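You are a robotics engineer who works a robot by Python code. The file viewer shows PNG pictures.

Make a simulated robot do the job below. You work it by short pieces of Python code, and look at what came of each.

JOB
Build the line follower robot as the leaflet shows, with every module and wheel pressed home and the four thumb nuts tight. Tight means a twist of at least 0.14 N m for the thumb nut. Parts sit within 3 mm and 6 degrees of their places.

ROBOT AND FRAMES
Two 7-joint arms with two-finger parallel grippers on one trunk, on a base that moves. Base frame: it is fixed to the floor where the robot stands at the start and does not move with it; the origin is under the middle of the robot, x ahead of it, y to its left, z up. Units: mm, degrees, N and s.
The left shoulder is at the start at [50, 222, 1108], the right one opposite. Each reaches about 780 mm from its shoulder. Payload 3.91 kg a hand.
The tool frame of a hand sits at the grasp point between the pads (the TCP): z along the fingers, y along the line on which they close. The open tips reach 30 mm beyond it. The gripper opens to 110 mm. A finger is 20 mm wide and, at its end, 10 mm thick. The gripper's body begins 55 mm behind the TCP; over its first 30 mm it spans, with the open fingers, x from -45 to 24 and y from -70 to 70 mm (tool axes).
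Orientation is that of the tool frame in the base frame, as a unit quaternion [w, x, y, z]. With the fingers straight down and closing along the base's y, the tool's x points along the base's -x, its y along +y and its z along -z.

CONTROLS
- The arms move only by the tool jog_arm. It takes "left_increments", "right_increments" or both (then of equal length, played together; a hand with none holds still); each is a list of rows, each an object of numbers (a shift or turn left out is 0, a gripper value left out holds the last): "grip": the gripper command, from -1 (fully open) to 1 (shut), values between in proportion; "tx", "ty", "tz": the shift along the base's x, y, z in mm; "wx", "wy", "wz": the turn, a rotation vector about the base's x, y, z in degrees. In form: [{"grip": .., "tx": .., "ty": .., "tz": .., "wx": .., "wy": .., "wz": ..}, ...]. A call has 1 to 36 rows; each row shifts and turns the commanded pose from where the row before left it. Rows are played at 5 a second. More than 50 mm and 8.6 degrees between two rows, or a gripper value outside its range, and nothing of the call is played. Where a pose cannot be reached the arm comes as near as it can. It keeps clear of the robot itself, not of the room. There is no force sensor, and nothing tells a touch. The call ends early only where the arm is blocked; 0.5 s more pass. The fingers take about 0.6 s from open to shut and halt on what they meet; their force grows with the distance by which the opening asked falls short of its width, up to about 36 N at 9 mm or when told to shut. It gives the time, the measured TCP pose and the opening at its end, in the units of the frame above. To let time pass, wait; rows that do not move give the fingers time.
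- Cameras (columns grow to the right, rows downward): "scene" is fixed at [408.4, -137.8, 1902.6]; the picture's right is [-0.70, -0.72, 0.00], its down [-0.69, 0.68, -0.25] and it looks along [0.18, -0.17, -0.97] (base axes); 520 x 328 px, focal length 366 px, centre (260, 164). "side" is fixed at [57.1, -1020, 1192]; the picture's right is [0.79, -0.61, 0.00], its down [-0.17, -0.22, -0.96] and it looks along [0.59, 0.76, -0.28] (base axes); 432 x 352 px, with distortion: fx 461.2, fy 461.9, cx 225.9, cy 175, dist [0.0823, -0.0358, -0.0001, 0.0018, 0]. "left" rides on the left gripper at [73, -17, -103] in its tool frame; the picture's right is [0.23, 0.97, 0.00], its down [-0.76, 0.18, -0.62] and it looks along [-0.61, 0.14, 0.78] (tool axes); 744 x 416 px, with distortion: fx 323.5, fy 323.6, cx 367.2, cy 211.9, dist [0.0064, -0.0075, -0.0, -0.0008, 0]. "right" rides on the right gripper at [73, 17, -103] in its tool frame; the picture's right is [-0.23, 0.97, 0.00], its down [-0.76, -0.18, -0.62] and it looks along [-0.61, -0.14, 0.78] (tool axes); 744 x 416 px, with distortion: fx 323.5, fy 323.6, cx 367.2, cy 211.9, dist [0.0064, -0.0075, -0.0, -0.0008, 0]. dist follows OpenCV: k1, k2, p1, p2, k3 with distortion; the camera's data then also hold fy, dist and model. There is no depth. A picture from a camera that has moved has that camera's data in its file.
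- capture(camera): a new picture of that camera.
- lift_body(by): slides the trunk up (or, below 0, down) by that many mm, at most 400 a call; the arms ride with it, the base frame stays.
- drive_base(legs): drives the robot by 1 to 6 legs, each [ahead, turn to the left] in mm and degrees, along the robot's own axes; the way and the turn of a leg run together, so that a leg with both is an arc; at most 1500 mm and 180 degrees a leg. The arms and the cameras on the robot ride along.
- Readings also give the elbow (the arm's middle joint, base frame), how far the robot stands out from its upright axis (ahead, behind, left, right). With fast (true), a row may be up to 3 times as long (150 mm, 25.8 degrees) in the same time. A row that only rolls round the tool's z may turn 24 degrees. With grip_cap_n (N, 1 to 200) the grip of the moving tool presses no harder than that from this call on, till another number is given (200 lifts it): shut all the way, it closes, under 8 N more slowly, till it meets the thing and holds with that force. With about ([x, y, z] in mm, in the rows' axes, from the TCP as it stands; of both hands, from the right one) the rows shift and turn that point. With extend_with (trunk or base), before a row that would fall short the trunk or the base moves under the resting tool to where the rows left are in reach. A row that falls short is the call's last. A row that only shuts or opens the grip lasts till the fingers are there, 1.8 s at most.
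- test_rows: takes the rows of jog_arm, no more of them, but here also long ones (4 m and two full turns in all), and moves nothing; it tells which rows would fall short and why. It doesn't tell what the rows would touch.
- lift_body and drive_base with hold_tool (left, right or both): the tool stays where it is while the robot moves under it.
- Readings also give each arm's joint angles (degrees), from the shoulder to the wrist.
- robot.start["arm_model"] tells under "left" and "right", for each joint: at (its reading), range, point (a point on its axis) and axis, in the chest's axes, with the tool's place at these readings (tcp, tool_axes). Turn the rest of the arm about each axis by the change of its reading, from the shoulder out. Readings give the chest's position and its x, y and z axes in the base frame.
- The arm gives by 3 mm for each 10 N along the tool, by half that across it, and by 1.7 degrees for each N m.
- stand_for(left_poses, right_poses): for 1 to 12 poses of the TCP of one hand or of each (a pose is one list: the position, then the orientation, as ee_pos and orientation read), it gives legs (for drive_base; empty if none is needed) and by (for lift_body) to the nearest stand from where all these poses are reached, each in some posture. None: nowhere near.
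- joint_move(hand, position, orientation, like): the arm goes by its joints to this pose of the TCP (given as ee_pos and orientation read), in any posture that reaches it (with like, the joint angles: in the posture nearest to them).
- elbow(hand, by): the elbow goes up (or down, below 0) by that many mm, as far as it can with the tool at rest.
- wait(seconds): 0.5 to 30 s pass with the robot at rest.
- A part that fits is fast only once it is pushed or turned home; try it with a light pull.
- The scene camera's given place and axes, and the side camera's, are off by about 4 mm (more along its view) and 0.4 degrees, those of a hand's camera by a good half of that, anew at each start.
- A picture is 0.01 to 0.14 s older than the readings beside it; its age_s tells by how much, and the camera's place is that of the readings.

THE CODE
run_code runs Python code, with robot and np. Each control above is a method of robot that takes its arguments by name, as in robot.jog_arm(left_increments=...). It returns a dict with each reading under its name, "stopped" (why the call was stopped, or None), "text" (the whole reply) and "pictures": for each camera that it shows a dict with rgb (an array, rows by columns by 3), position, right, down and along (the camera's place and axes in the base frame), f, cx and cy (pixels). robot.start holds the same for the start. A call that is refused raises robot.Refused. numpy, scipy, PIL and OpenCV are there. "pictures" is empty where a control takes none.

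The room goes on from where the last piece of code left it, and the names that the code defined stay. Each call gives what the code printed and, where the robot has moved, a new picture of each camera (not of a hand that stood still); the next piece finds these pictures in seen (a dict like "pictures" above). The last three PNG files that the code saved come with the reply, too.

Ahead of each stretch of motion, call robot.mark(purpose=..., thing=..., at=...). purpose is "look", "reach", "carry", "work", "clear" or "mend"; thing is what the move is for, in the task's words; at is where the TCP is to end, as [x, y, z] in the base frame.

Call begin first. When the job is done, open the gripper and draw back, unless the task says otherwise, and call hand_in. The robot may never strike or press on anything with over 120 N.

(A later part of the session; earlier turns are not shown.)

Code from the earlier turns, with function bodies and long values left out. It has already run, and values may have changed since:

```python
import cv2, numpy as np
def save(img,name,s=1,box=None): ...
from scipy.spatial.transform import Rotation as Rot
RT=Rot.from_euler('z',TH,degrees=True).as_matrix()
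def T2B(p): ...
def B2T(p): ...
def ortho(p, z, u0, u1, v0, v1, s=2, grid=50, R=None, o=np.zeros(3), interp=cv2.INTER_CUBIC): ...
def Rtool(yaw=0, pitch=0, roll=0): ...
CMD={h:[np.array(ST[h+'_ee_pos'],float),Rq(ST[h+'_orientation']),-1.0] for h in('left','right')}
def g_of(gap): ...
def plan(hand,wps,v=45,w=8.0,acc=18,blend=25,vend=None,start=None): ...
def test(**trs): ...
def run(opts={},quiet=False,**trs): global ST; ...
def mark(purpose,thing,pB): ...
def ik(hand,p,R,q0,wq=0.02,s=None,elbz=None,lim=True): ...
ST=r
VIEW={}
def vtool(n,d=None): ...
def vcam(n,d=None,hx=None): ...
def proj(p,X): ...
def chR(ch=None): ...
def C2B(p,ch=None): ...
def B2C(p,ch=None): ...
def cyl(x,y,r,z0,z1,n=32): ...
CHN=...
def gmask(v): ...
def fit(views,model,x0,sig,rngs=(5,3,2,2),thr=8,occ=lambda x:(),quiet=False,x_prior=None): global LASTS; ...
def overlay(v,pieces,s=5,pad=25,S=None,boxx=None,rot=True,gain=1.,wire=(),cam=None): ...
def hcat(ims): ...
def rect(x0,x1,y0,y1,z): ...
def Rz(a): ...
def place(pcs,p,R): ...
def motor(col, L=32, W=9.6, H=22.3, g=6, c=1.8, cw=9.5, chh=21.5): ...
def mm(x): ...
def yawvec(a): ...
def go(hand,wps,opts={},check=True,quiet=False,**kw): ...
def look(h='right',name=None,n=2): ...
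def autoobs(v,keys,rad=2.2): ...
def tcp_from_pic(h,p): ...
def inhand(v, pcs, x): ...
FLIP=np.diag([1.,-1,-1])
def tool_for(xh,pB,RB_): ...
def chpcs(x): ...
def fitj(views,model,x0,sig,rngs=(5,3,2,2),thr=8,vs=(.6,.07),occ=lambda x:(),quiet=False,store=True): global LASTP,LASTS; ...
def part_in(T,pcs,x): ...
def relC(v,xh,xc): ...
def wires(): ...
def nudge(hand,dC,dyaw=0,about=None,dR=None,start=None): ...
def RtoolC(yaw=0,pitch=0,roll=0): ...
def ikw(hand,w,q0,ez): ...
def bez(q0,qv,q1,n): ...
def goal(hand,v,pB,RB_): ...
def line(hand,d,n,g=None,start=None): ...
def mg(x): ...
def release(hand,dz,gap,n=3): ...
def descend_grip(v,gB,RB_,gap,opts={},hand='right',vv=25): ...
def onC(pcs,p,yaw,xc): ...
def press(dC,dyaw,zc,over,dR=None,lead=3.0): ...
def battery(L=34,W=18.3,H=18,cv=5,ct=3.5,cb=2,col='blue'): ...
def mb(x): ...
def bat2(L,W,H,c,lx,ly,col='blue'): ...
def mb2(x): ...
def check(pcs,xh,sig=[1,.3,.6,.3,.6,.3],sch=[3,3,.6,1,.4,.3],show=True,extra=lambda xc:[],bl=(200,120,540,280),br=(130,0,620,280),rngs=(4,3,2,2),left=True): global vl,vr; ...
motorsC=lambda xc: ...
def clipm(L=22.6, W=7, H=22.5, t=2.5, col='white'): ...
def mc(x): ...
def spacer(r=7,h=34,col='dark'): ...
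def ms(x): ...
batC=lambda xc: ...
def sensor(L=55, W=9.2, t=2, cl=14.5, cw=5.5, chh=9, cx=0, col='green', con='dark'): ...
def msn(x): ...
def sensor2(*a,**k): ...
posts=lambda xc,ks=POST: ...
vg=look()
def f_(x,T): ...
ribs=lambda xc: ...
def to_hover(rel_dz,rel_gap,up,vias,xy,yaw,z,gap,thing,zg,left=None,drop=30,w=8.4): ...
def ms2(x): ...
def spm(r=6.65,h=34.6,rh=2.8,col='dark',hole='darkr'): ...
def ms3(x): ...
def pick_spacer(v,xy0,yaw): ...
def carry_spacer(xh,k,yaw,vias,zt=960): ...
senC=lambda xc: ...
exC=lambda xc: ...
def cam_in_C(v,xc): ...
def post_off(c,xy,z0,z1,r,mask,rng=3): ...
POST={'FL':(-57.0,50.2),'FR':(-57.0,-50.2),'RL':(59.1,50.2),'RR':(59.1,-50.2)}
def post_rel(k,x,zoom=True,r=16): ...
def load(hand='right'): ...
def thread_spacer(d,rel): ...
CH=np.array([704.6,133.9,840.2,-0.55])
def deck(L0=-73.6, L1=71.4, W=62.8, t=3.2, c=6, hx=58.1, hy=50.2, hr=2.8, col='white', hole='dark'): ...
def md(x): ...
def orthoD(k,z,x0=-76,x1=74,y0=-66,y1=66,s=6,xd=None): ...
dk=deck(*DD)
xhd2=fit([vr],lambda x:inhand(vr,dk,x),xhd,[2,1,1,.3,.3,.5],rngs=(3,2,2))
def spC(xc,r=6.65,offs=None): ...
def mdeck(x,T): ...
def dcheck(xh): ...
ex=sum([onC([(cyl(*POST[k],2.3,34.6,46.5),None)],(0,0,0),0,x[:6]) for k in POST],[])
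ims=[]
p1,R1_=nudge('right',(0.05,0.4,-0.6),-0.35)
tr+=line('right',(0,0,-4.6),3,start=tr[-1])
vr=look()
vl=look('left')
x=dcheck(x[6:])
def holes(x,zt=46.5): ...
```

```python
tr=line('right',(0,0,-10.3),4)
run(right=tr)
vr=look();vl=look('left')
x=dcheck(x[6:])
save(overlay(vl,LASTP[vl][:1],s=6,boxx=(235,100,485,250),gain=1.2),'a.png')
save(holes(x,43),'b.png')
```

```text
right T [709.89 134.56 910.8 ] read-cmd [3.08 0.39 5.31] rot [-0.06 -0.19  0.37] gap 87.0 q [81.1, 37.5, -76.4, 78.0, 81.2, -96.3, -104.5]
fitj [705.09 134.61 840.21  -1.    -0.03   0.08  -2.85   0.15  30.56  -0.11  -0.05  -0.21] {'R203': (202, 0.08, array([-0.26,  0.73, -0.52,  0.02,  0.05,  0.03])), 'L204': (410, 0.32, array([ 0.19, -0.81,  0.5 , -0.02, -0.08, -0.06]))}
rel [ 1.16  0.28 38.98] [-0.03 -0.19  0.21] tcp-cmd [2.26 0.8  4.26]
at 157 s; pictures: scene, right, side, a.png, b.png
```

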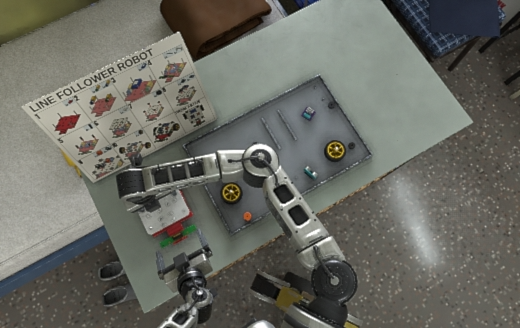

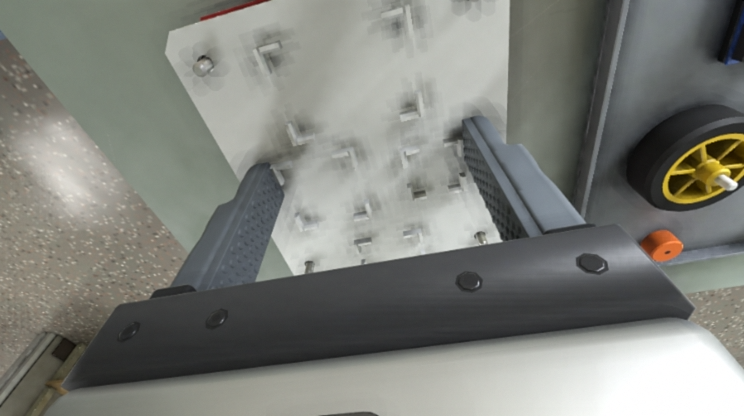

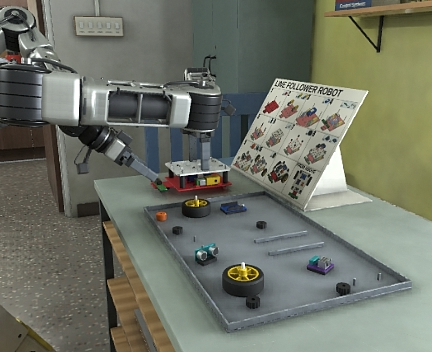

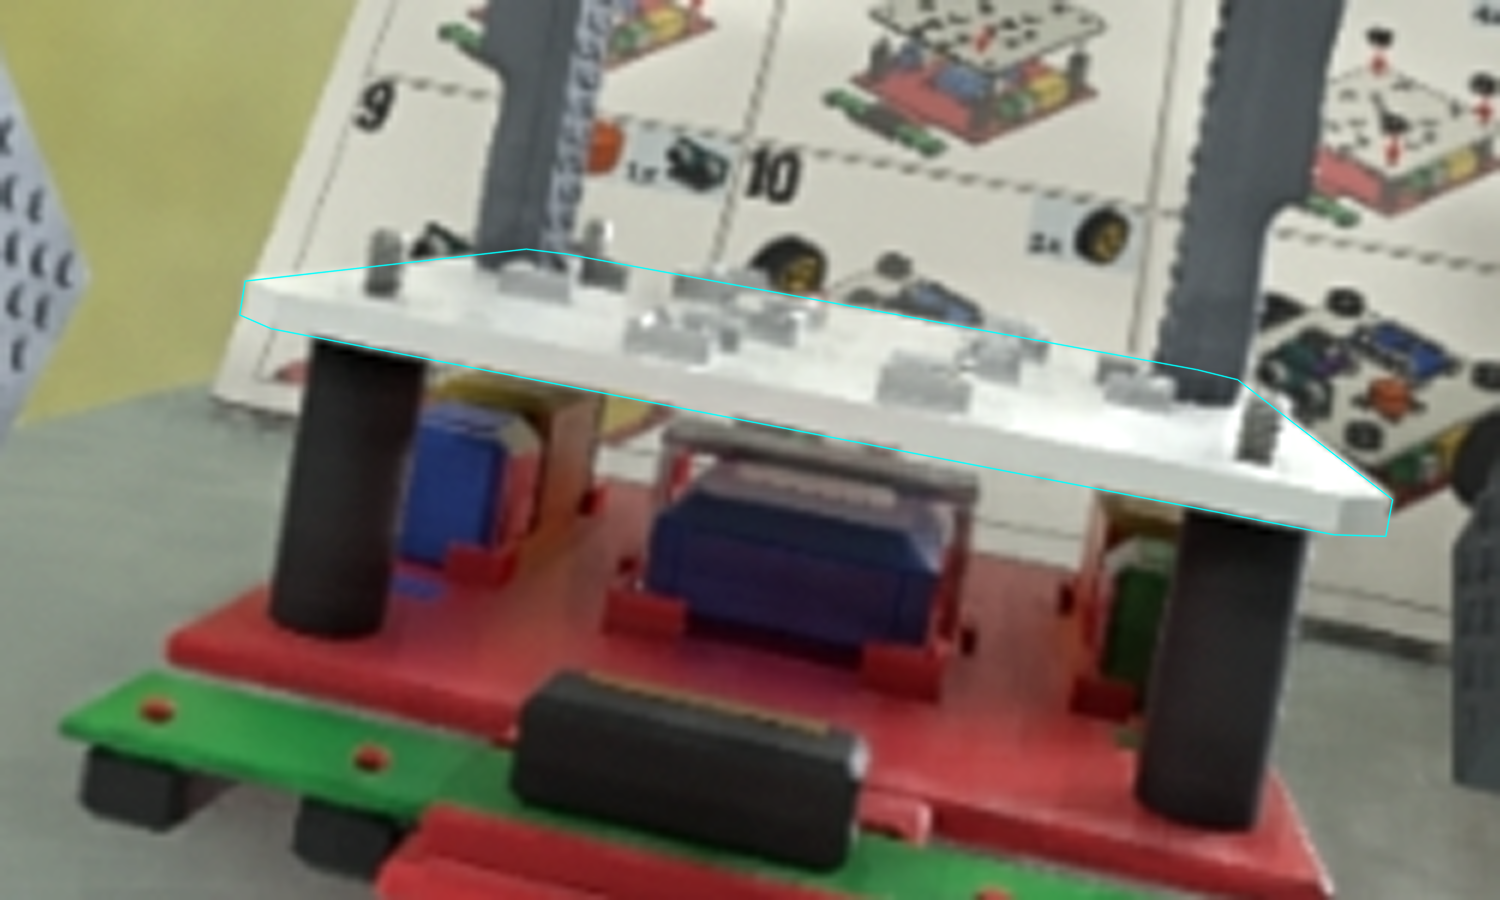

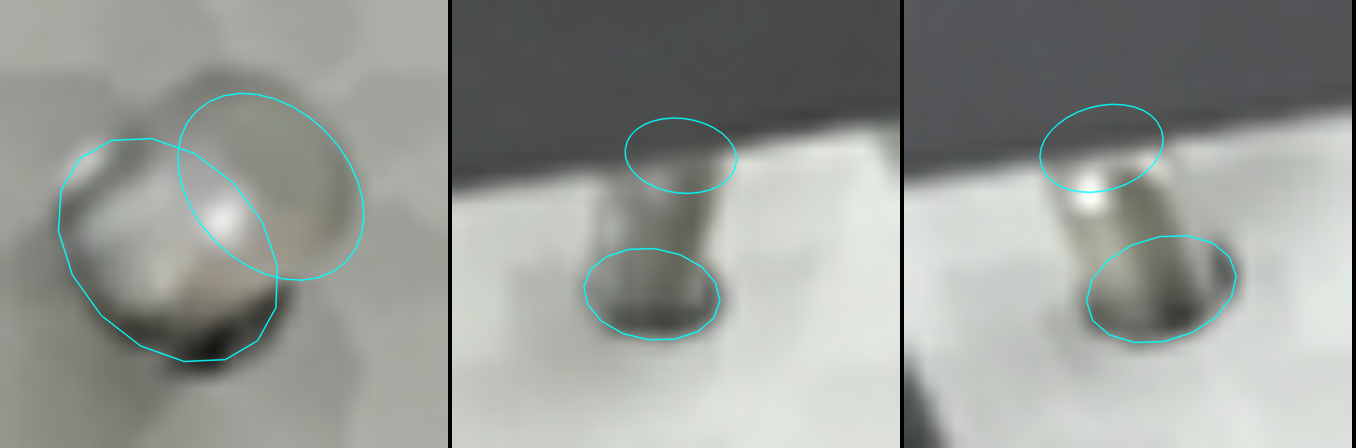

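```python
xc=x[:6].copy();xc[3]=-0.85;xc[:3]=x[:3]
CH0=CH.copy() if hasattr(CH,'copy') else list(CH)
print(CH,xc)
Rc_=chR(xc[:4]);RLg=Rc_@RT.T@Rtool(0,50)
tipL=C2B((-101,-0.1,11.8),x[:4]);gL=tipL-RLg[:,2]*30
pgl,Rgl=goal('left',vl,gL,RLg)
print(B2T(pgl),B2T(CMD['left'][0]),Rot.from_matrix(Rgl@CMD['left'][1].T).as_rotvec(degrees=True))
trL=plan('left',[(pgl,Rgl,g_of(42))],v=9,acc=6)
trL+=[(pgl,Rgl,g_of(42))]*2+[(pgl,Rgl,g_of(33)),(pgl,Rgl,g_of(26)),(pgl,Rgl,1.0)]
for p,R,g in trL: print(B2C(p+R[:,2]*30).round(1),round((1-g)*55))
NUT={'A':(560,-149.7),'B':(727.4,-189.7),'C':(581,-442),'D':(724,-461)}
v=to_hover(3,98,45,[],NUT['B'],185,884,42,'thumb nut',858.8,left=trL,drop=50)
save(VIEW[v]['rgb'],'a.png',2)
vl=look('left');save(np.rot90(VIEW[vl]['rgb'],2).copy(),'b.png',2)
```

```text
[704.6  133.9  840.2   -0.55] [705.09 134.61 840.21  -0.85  -0.03   0.08]
[580.87 135.5  871.73] [555.63 135.33 895.08] [-0.22 -0.03 -0.2 ]
[-123.     0.    32.8] 102
[-116.6    0.1   26.9] 85
[-110.2    0.2   21. ] 67
[-103.7    0.2   15. ] 50
[-100.7    0.3   12.3] 42
[-100.7    0.3   12.3] 42
[-100.7    0.3   12.3] 42
[-100.7    0.3   12.3] 33
[-100.7    0.3   12.3] 26
[-100.7    0.3   12.3] 0
every row is in reach 14
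right T [ 729.07 -190.72  885.  ] read-cmd [ 1.67 -1.02  1.  ] rot [ 0.34  0.06 -0.05] gap 42.0 q [67.3, 89.4, -72.9, 97.3, 89.2, -84.3, -141.9]
left T [580.73 136.65 872.2 ] read-cmd [-0.14  1.15  0.47] rot [ 0.22 -0.05  0.23] gap 28.8 q [104.2, -7.6, -124.4, 101.7, 33.1, -50.4, 110.1]
at 160 s; pictures: scene, right, left, side, a.png, b.png
```

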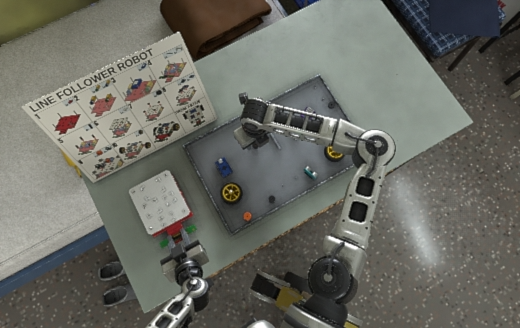

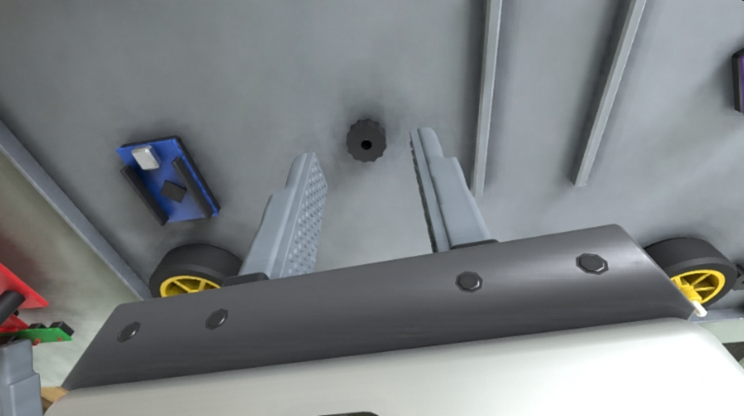

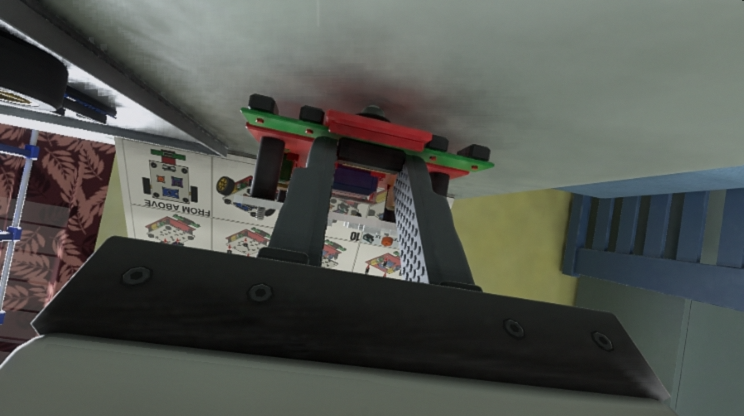

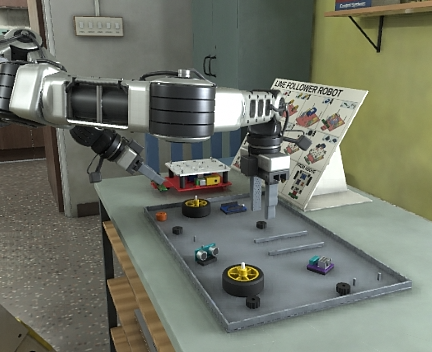

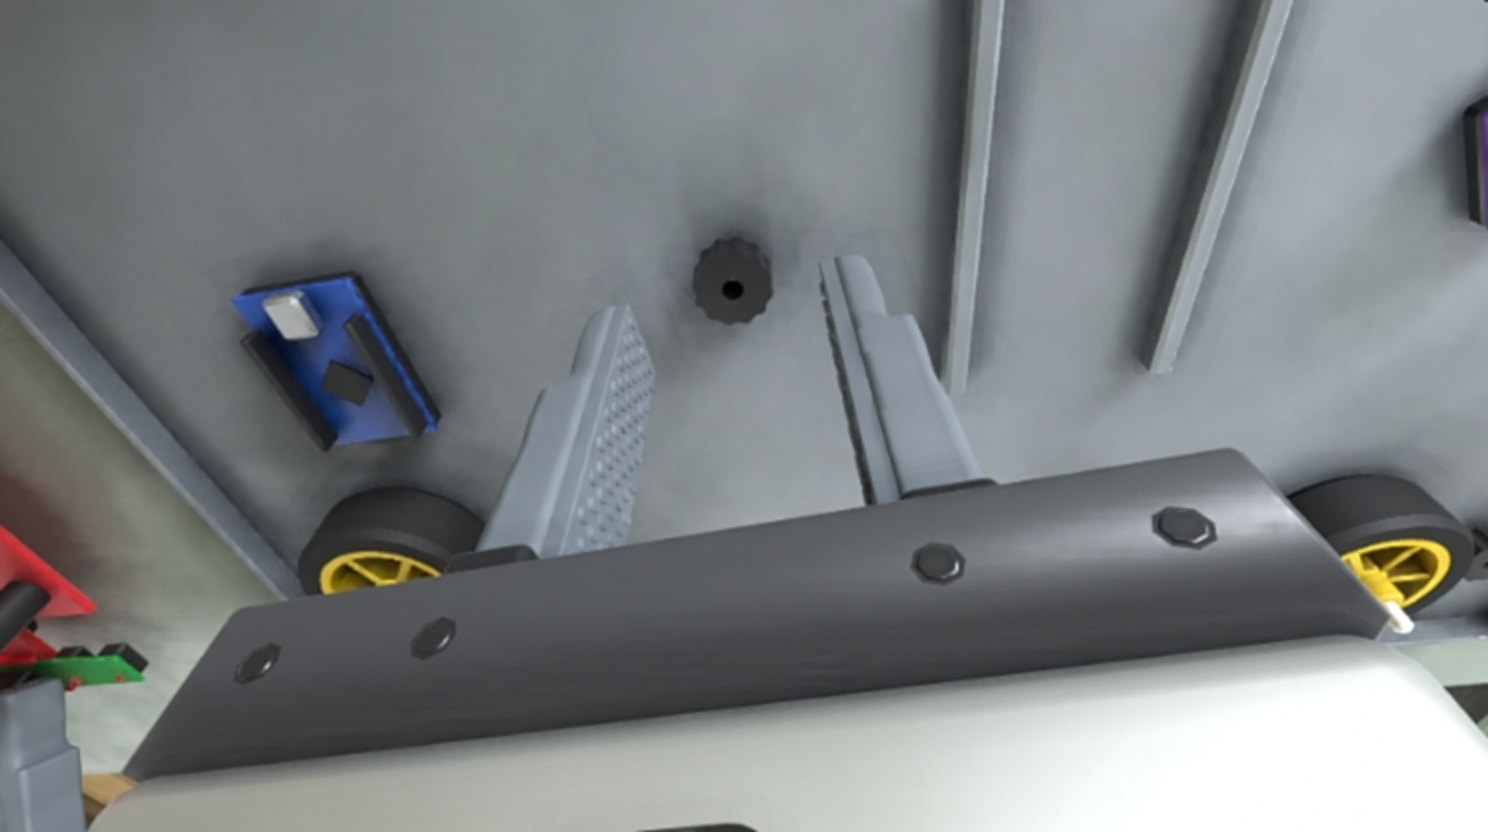

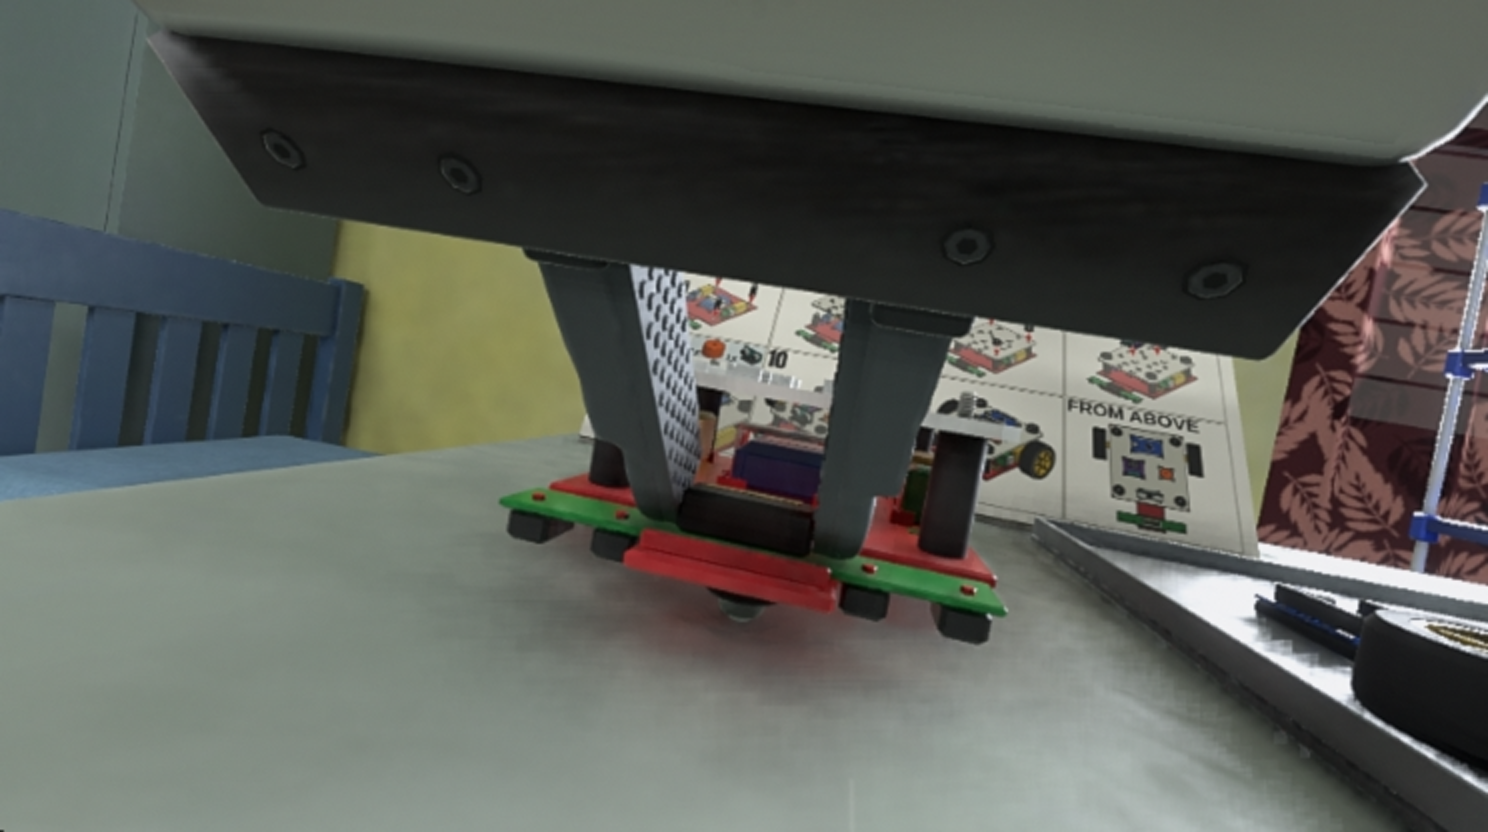

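```python
def nut(r=10.5,h=11.4,rh=2.6,col='dark',hole='darkr'): return [(cyl(0,0,r,0,h,24),col),(cyl(0,0,rh,h,h,16),hole)]
mn=lambda x:place(nut(*x[3:6]),T2B((x[0],x[1],x[2])),RT)
xn=fit([v],mn,[727.4,-189.7,823.3,10.5,11.4,2.6],[3,3,.3,1,1,1],rngs=(5,3,2,2),thr=4)
save(hcat([overlay(v,mn(xn),s=12,pad=10,S=LASTS[v],gain=2.),overlay(v,[],s=12,boxx=(336,108,398,172),gain=2.2)]),'a.png')
# earlier views of nuts
ims=[]
for k,n in(('R196','B'),('R194','D'),('R100','A'),('R166','C')):
    try:
        u,w=proj(vcam(k),T2B((*NUT[n],829))).round().astype(int);print(k,n,u,w)
        if 25<u<720 and 25<w<390: ims.append(overlay(k,[],s=9,boxx=(u-25,w-25,u+25,w+25),gain=2.2))
    except Exception as e: print(e)
save(hcat(ims),'b.png')
```

```text
fit [ 725.71 -189.69  823.3    10.42    9.55    2.79] {'R205': (46, 0.12)}
R196 B 217 212
R194 D 735 89
R100 A 520 99
R166 C 7366 28637
at 160 s; pictures: a.png, b.png
```

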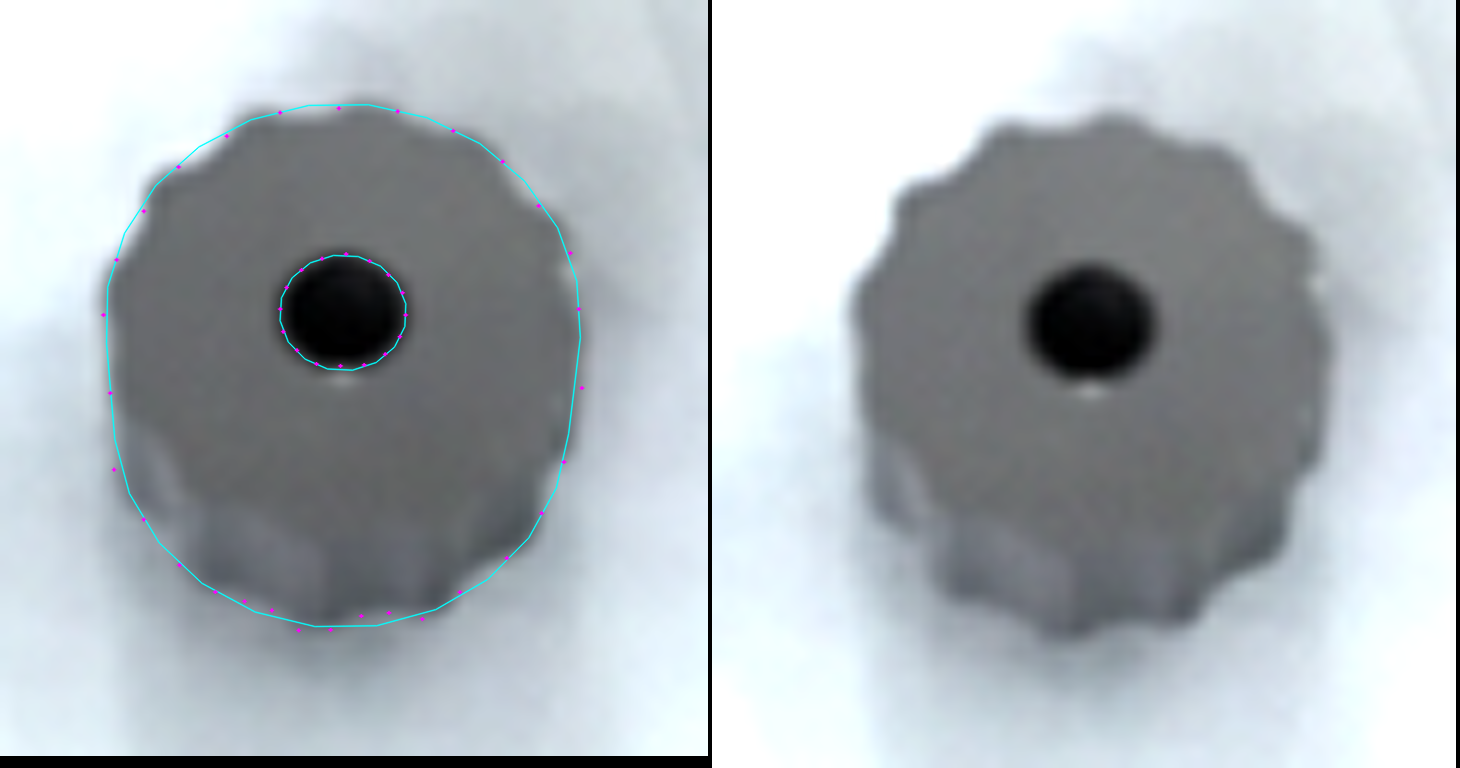

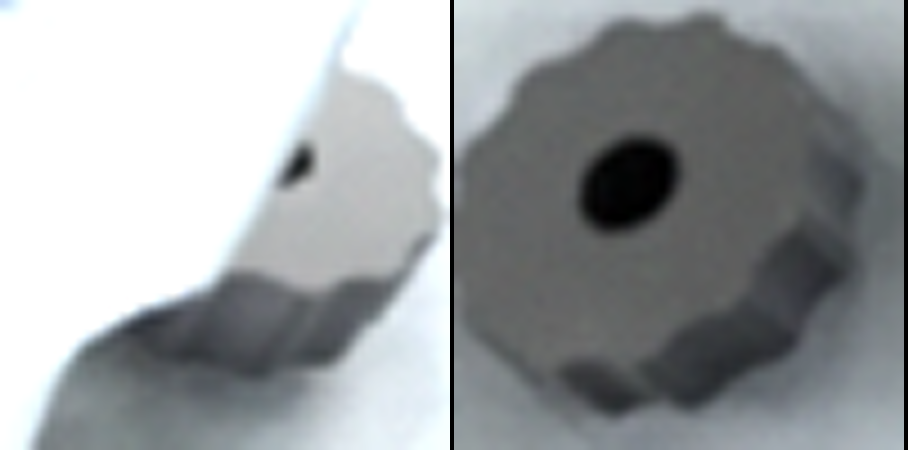

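```python
def visible(n,mx=420):
    out=[]
    for k in VIEW:
        if VIEW[k]['h'] not in('right','left'): continue
        c=vcam(k);X=T2B((*NUT[n],834));d=(X-c['position'])
        if d@c['along']<=0 or np.linalg.norm(d)>mx or d@c['along']/np.linalg.norm(d)<.62: continue
        u,w=proj(c,X).round().astype(int)
        if 20<u<724 and 20<w<396 and not gmask(k)[w-8:w+9,u-8:u+9].any(): out.append((k,round(np.linalg.norm(d)),u,w))
    return out
for n in NUT: print(n,visible(n))
for n in 'AB':
    ims=[overlay(k,[],s=5,boxx=(u-20,w-20,u+20,w+20),gain=2.2) for k,d,u,w in visible(n)][-7:]
    save(hcat(ims),'a.png' if n=='A' else 'b.png')
```

```text
A [('R100', 196, np.int64(524), np.int64(102)), ('R1', 324, np.int64(361), np.int64(34)), ('R101', 162, np.int64(561), np.int64(137))]
B [('RC', 416, np.int64(68), np.int64(260)), ('R1', 389, np.int64(276), np.int64(172)), ('R154', 184, np.int64(436), np.int64(110)), ('R156', 152, np.int64(452), np.int64(140)), ('R166', 252, np.int64(143), np.int64(187)), ('R167', 234, np.int64(121), np.int64(212)), ('R174', 268, np.int64(184), np.int64(239)), ('R175', 255, np.int64(167), np.int64(266)), ('R205', 172, np.int64(365), np.int64(143))]
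C [('R120', 187, np.int64(529), np.int64(53)), ('R121', 152, np.int64(567), np.int64(81)), ('R180', 247, np.int64(712), np.int64(63))]
D [('R120', 186, np.int64(231), np.int64(79)), ('R121', 152, np.int64(196), np.int64(108)), ('R180', 183, np.int64(423), np.int64(91)), ('R181', 160, np.int64(427), np.int64(112)), ('R186', 187, np.int64(509), np.int64(42)), ('R187', 164, np.int64(528), np.int64(57))]
at 160 s; pictures: a.png, b.png
```

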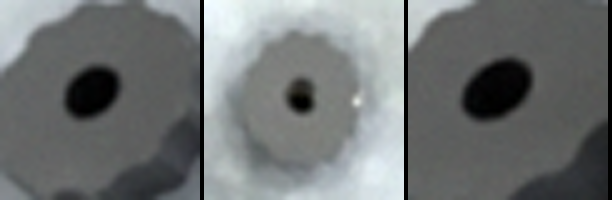

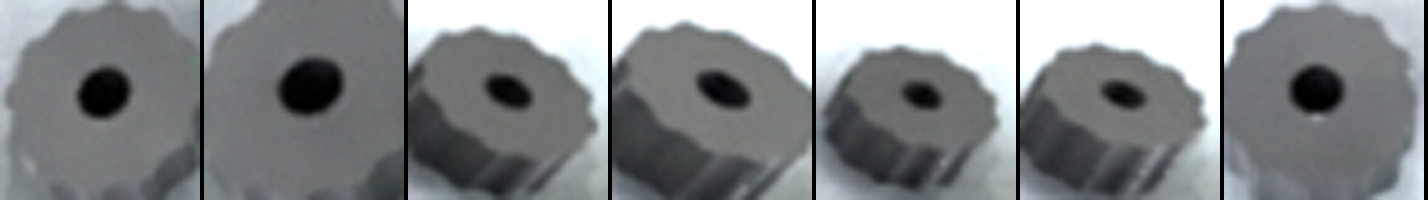

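```python
mt=lambda x:place(nut(*x[3:6]),T2B((x[0],x[1],x[2]-x[4])),RT)   # x[2]: top
vsB=['R154','R156','R166','R167','R174','R175','R205']
xB=fit(vsB,mt,[727.,-189.7,834.5,10.45,9.6,2.8],[3,3,3,1,2,1],rngs=(5,3,2,2),thr=4)
xA=fit(['R100','R101','R1'],mt,[560,-149.7,*xB[2:]],[3,3,.2,.1,.1,.1],rngs=(5,3,2,2),thr=4)
xC=fit(['R120','R121','R180'],mt,[581,-442,*xB[2:]],[3,3,.2,.1,.1,.1],rngs=(6,4,3,2,2),thr=4)
xD=fit(['R120','R121','R180','R181','R186','R187'],mt,[724,-461,*xB[2:]],[3,3,3,.1,1,.1],rngs=(6,4,3,2,2),thr=4)
save(hcat([overlay(k,mt(xB),s=8,pad=8,S=None,gain=2.) for k in('R156','R167','R205')]),'a.png')
xn=fit([v],mt,xB,[3,3,.05,.05,.05,.05],rngs=(3,2,2),thr=4)
```

```text
fit [ 727.41 -189.86  835.06   10.23    8.88    2.6 ] {'R154': (46, 1.04), 'R156': (34, 1.18), 'R166': (44, 0.13), 'R167': (50, 0.85), 'R174': (45, 0.35), 'R175': (44, 0.54), 'R205': (51, 0.6)}
fit [ 559.87 -149.52  835.07   10.43    8.85    2.74] {'R100': (54, 0.23), 'R101': (68, 0.34), 'R1': (38, 0.25)}
fit [ 580.77 -444.63  834.83   10.31    8.86    2.72] {'R120': (67, 0.48), 'R121': (54, 0.97), 'R180': (60, 0.38)}
fit [ 725.07 -462.31  835.52   10.25    8.95    2.76] {'R120': (63, 0.33), 'R121': (73, 0.39), 'R180': (59, 0.5), 'R181': (47, 1.23), 'R186': (67, 0.5), 'R187': (71, 0.73)}
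fit [ 726.88 -189.86  835.06   10.29    8.88    2.68] {'R205': (51, 0.22)}
at 160 s; pictures: a.png
```

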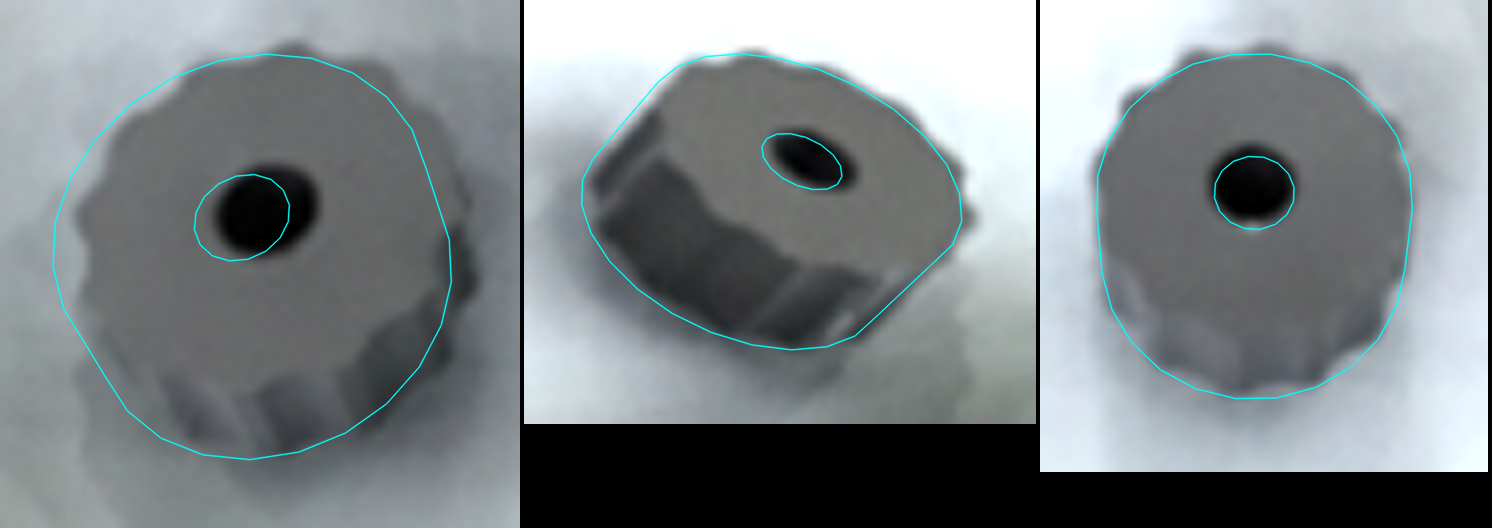

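```python
ND=[10.33,8.9,2.72];nt=[(cyl(0,0,ND[0],-ND[1],0,24),'dark'),(cyl(0,0,ND[2],0,0,16),'darkr')]  # origin: top centre
ZN=835.0
def grip_nut(v,xy0):
    global xhn,vg
    xn=fit([v],lambda x:place(nt,T2B(x),RT),[xy0[0],xy0[1],ZN],[3,3,.3],rngs=(8,5,3,2,2),thr=4)
    assert np.linalg.norm(xn[:2]-xy0)<3.5 and len(LASTS[v])>35
    gB=T2B((xn[0],xn[1],ZN+23.8));mark('reach','thumb nut',gB)
    descend_grip(v,gB,CMD['right'][1],31,opts={'grip_cap_n':20})
    vg=look()
    xhn=fit([vg],lambda x:inhand(vg,nt,x),[0,0,24,0,0,0],[2,1,1,.5,.5,.01],rngs=(4,3,2,2),thr=4,occ=lambda x:())
    P,R=vtool(vg);print('tcp',B2T(P),'nut',B2T(P+R@xhn[:3]))
    save(overlay(vg,inhand(vg,nt,xhn),s=10,pad=20,S=LASTS[vg],gain=1.8),'a.png')
grip_nut(v,(726.9,-189.9))
print(ST['text'])
```

```text
fit [ 726.86 -189.85  835.04] {'R205': (53, 0.2)}
right T [ 727.59 -189.04  858.9 ] read-cmd [2.34 0.16 0.99] rot [0.23 0.04 0.06] gap 20.2 q [64.5, 88.7, -74.6, 97.0, 88.3, -80.0, -141.5]
fit [-0.22  0.04 24.1  -0.11  0.05  0.  ] {'R207': (41, 0.28)}
tcp [ 727.77 -188.9   858.64] nut [ 727.55 -188.88  834.54]
time_s: 161.4
left_ee_pos: [596.4, -15.3, 872.2]
left_orientation: [0.42, 0.12, 0.898, -0.056]
left_finger_gap: 28.8
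left_joint angles: [104.2, -7.6, -124.4, 101.7, 33.1, -50.4, 110.1]
left_elbow: [401.5, 246.1, 1167.7]
right_ee_pos: [655.8, -367.5, 858.9]
right_orientation: [-0.002, 0.996, -0.084, 0.0]
right_finger_gap: 20.2
right_joint angles: [64.5, 88.7, -74.6, 97.0, 88.3, -80.0, -141.5]
right_elbow: [399.4, -487.7, 1099.3]
right joints allow a turn about the tool's z of: [310.0, -30.0]
trunk travel left (down, up): [-347.0, 135.0]
robot x, y, heading: [145.5, -29.8, 20.8]
stands out: [465.0, 293.0, 293.0, 574.0]
chest position: [145.0, -27.5, 1105.8]
chest axes: [[0.9366, 0.3504, 0.0], [-0.3504, 0.9366, 0.0], [0.0, 0.0, 1.0]]
at 161 s; pictures: scene, right, side, a.png
```

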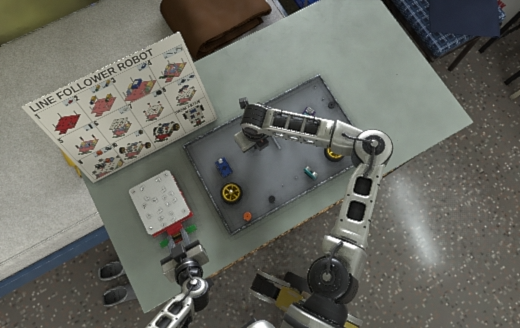

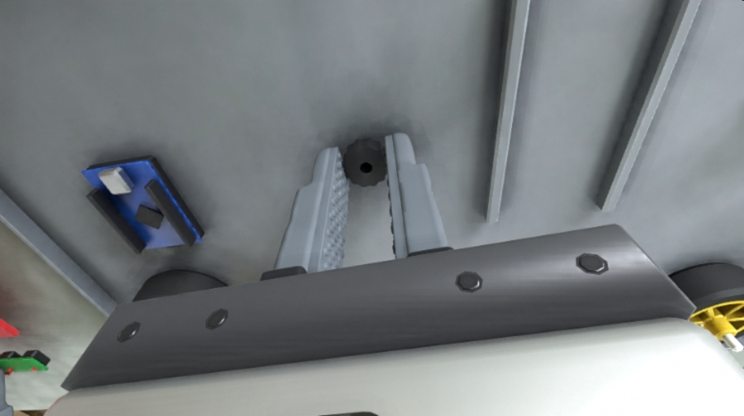

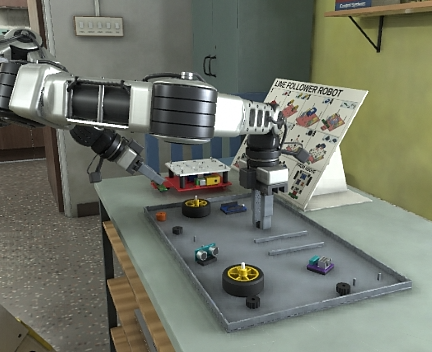

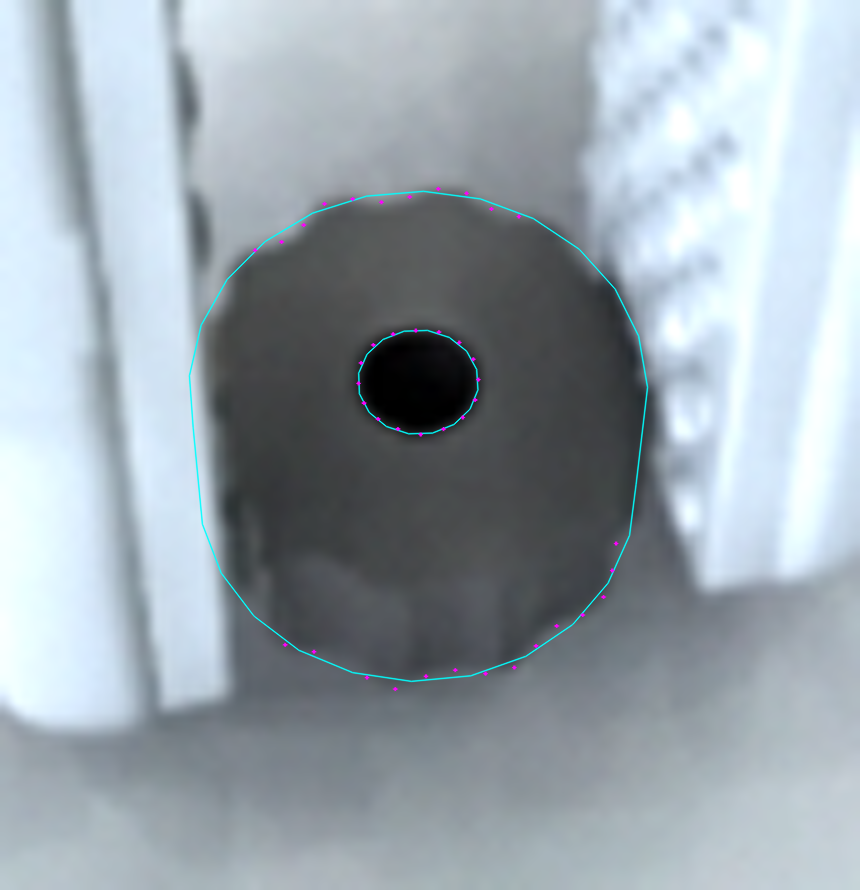

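```python
CH=xc[:4].copy();CHx=np.r_[CH,0,0]
q0=np.array(ST['right_joint angles'])
for k in POST:
    p=C2B((*POST[k],86.3));print(k,B2T(p),ik('right',p,Rtool(200),[81,37,-76,78,81,-96,-124],elbz=1099))
```

```text
FL [648.84 185.65 926.51] (array([  88.19,   30.86,  -85.2 ,   82.32,   87.94,  -93.63, -113.47]), np.float64(0.002296869269006401))
FR [647.35  85.26 926.51] (array([  87.63,   50.21,  -84.87,  101.4 ,   89.17,  -93.55, -113.69]), np.float64(0.00553341110748949))
RL [764.92 183.93 926.51] (array([  88.09,   21.55,  -82.11,   45.93,   83.71,  -93.92, -140.75]), np.float64(0.016685874345463))
RR [763.44  83.54 926.51] (array([  87.82,   42.93,  -84.04,   70.61,   87.01,  -93.7 , -137.29]), np.float64(0.0037653512866908643))
at 161 s; pictures: none, as the robot has not moved
```

```python
def nut_carry(k,yaw,zb=4.5,off=(1.9,.5,1.0),up=60):
    ztop=46.5+zb+11.7
    R=Rtool(yaw);p=C2B((*POST[k],ztop))-R@xhn[:3];hov=p-T2B(off)
    p0,R0,_=CMD['right']
    tr=plan('right',[(p0+[0,0,up],None,None),(hov+[0,0,22],R,None),(hov,R)],v=45,blend=30,w=8.4)
    t=test(right=tr)['text'];print(t,len(tr));assert 'every row' in t
    mark('carry','thumb nut',C2B((*POST[k],78)))
    run(right=tr)
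nut_carry('FR',249,up=75)
vr=look();vl=look('left')
save(VIEW[vr]['rgb'],'a.png',2);save(overlay(vl,[],s=8,boxx=(215,130,345,270),gain=1.3),'b.png')
```

```text
every row is in reach 12
right T [648.08  85.26 926.3 ] read-cmd [2.59 0.28 0.3 ] rot [ 0.08 -0.09  0.21] gap 19.6 q [80.0, 49.1, -74.6, 101.1, 85.0, -98.8, -163.1]
at 164 s; pictures: scene, right, side, a.png, b.png
```

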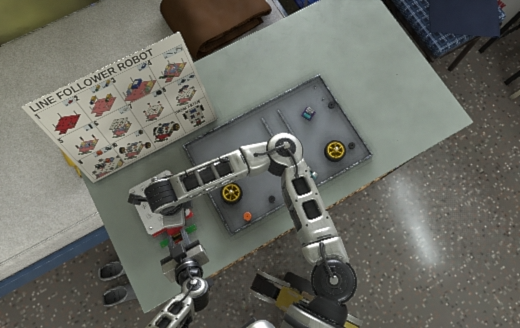

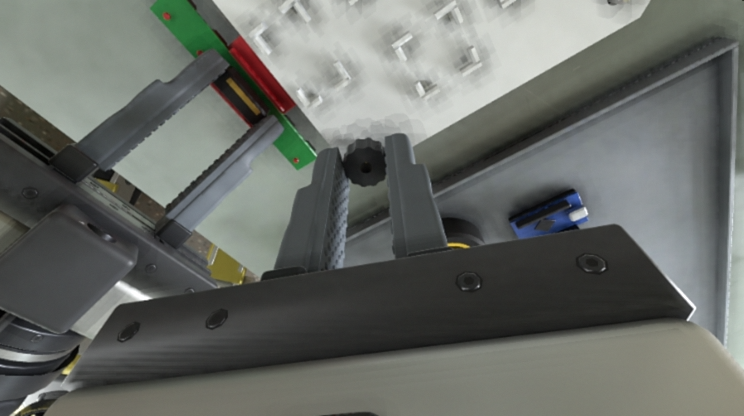

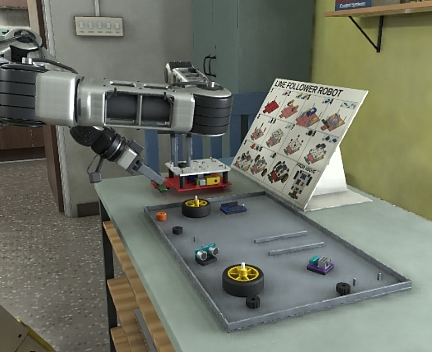

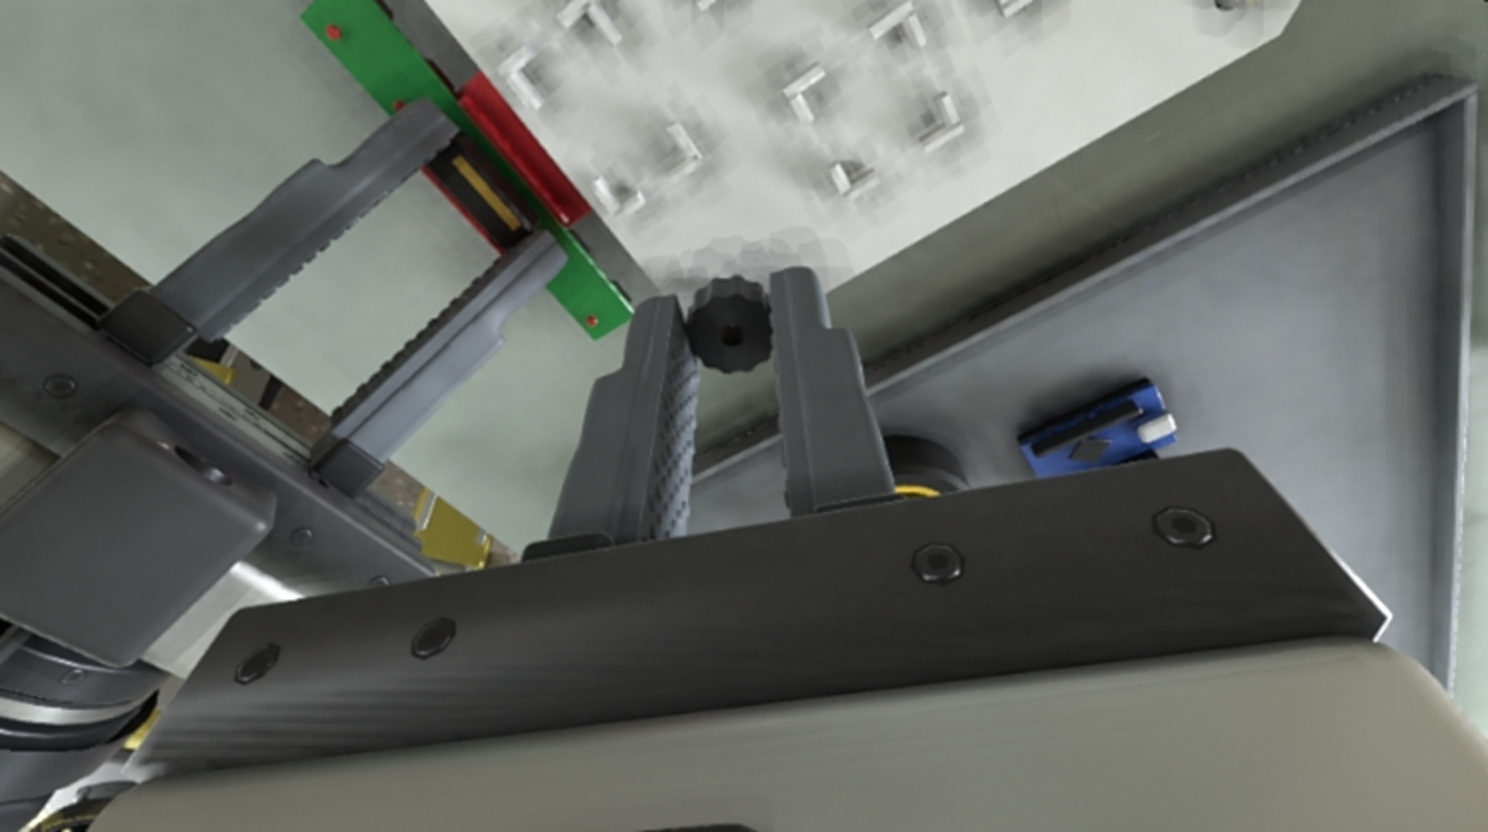

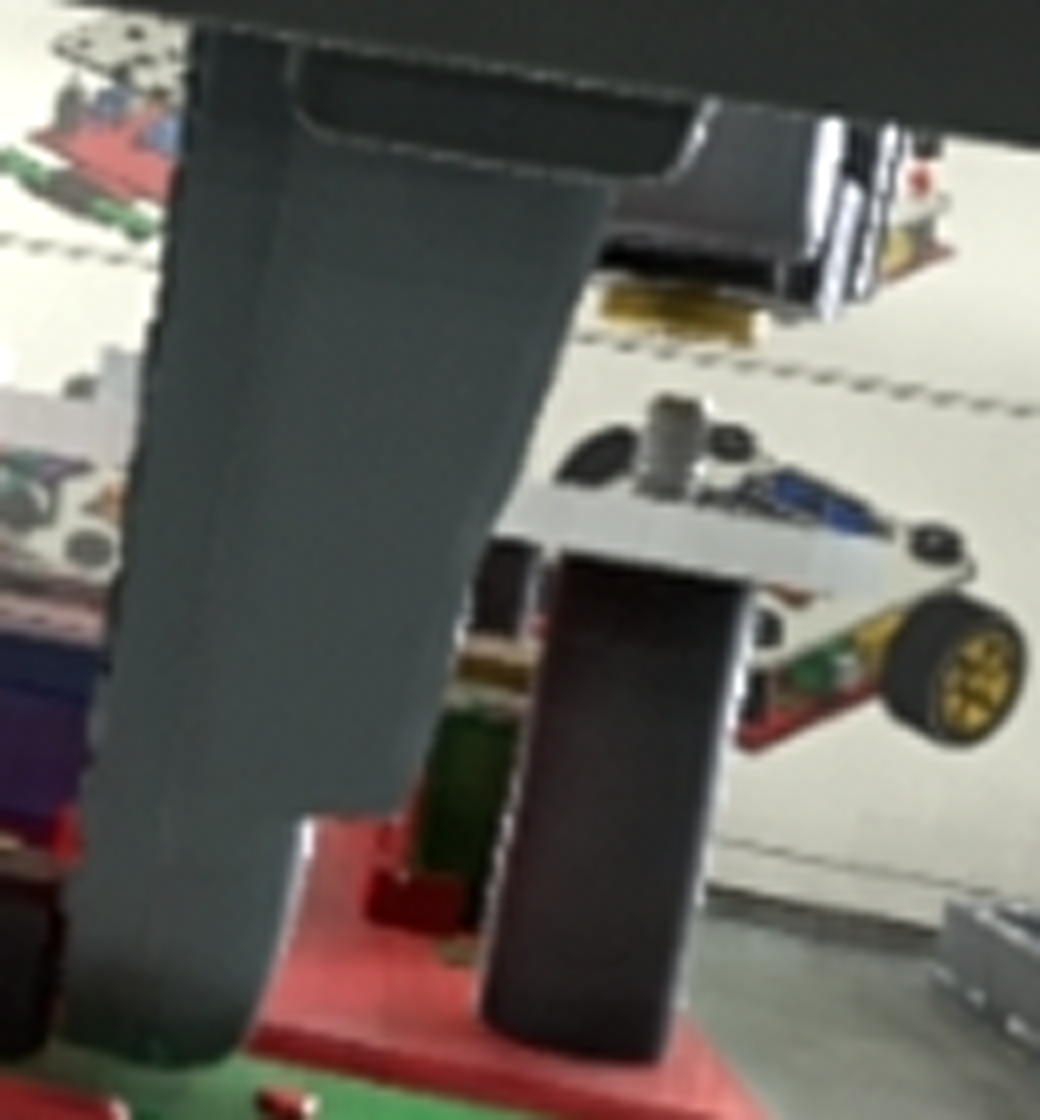

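```python
DK=np.array([706.15,134.8,879.1,-0.7])   # deck pose in T: hole centre, top, yaw
def dpcs(xd,holes=False):
    pc=place(dk,T2B(xd[:3]),RT@Rz(xd[3])@Rot.from_rotvec([xd[4],xd[5],0],degrees=True).as_matrix() if len(xd)>4 else RT@Rz(xd[3]))
    return pc if holes else pc[:1]
def relD(v,xh,xd):
    P,R=vtool(v);Rd=RT@Rz(xd[3])@Rot.from_rotvec([xd[4],xd[5],0],degrees=True).as_matrix()
    return (P+R@xh[:3]-T2B(xd[:3]))@Rd,Rot.from_matrix(Rd.T@R@Rot.from_rotvec(xh[3:6],degrees=True).as_matrix()@FLIP).as_euler('xyz',degrees=True)
HOLE={'FL':(-57.95,50.05),'FR':(-57.95,-50.05),'RL':(57.95,50.05),'RR':(57.95,-50.05)}
def ncheck(k,show=True):
    global xhn,xdv
    xhn=fit([vr],lambda x:inhand(vr,nt,x),xhn,[2,1,.5,.5,.5,.01],rngs=(3,2,2),thr=4)
    xdv=fit([vr],dpcs,np.r_[DK,0,0],[2,2,.8,.5,.12,.12],rngs=(6,4,2,2),thr=6,occ=lambda x:[inhand(vr,nt,xhn)[0][0]])
    r,e=relD(vr,xhn,xdv);print('nut-hole',r[:2]-HOLE[k],'top above deck',round(r[2],2),'tilt',e[:2],'tcp-cmd',B2T(vtool(vr)[0]-CMD['right'][0]))
    if show: save(overlay(vr,dpcs(xdv)+inhand(vr,nt,xhn),s=2,boxx=(100,0,744,300),S=LASTS[vr],gain=1.2),'a.png')
    return r[:2]-HOLE[k],r[2]
ncheck('FR')
# left view in chassis coordinates
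xl=fit([vl],lambda x:chpcs(x)[:2]+senC(x)+spC(x)[1:2],CHx,[2,2,2,.5,.3,.3],rngs=(5,3,2,2),thr=6)
def lside(vl,k='FR',s=22,z0=34,z1=62,w=14,xl_=None):
    xl_=xl if xl_ is None else xl_
    c=cam_in_C(vl,xl_);d=np.r_[POST[k],0]-c['position'];d[2]=0;d/=np.linalg.norm(d);t=np.cross([0,0,1.],d)
    return ortho(c,0,z0,z1,-w,w,s=s,grid=2,R=np.array([[0,0,1.],t,-d]).T,o=np.r_[POST[k],0]),t
im,t=lside(vl);print(t);save(np.clip(im*1.3,0,255).astype(np.uint8),'b.png')
```

```text
fit [-0.64 -0.12 24.73 -0.14  0.17  0.  ] {'R208': (37, 0.36)}
fit [705.71 133.25 879.64  -0.68   0.04  -0.09] {'R208': (178, 0.05)}
nut-hole [0.36 0.71] top above deck 22.31 tilt [-0.1  -0.24] tcp-cmd [2.32 0.11 0.56]
fit [704.61 135.8  844.16  -0.9    0.04  -1.52] {'L209': (252, 0.27)}
[ 0.16  0.99 -0.  ]
at 164 s; pictures: a.png, b.png
```

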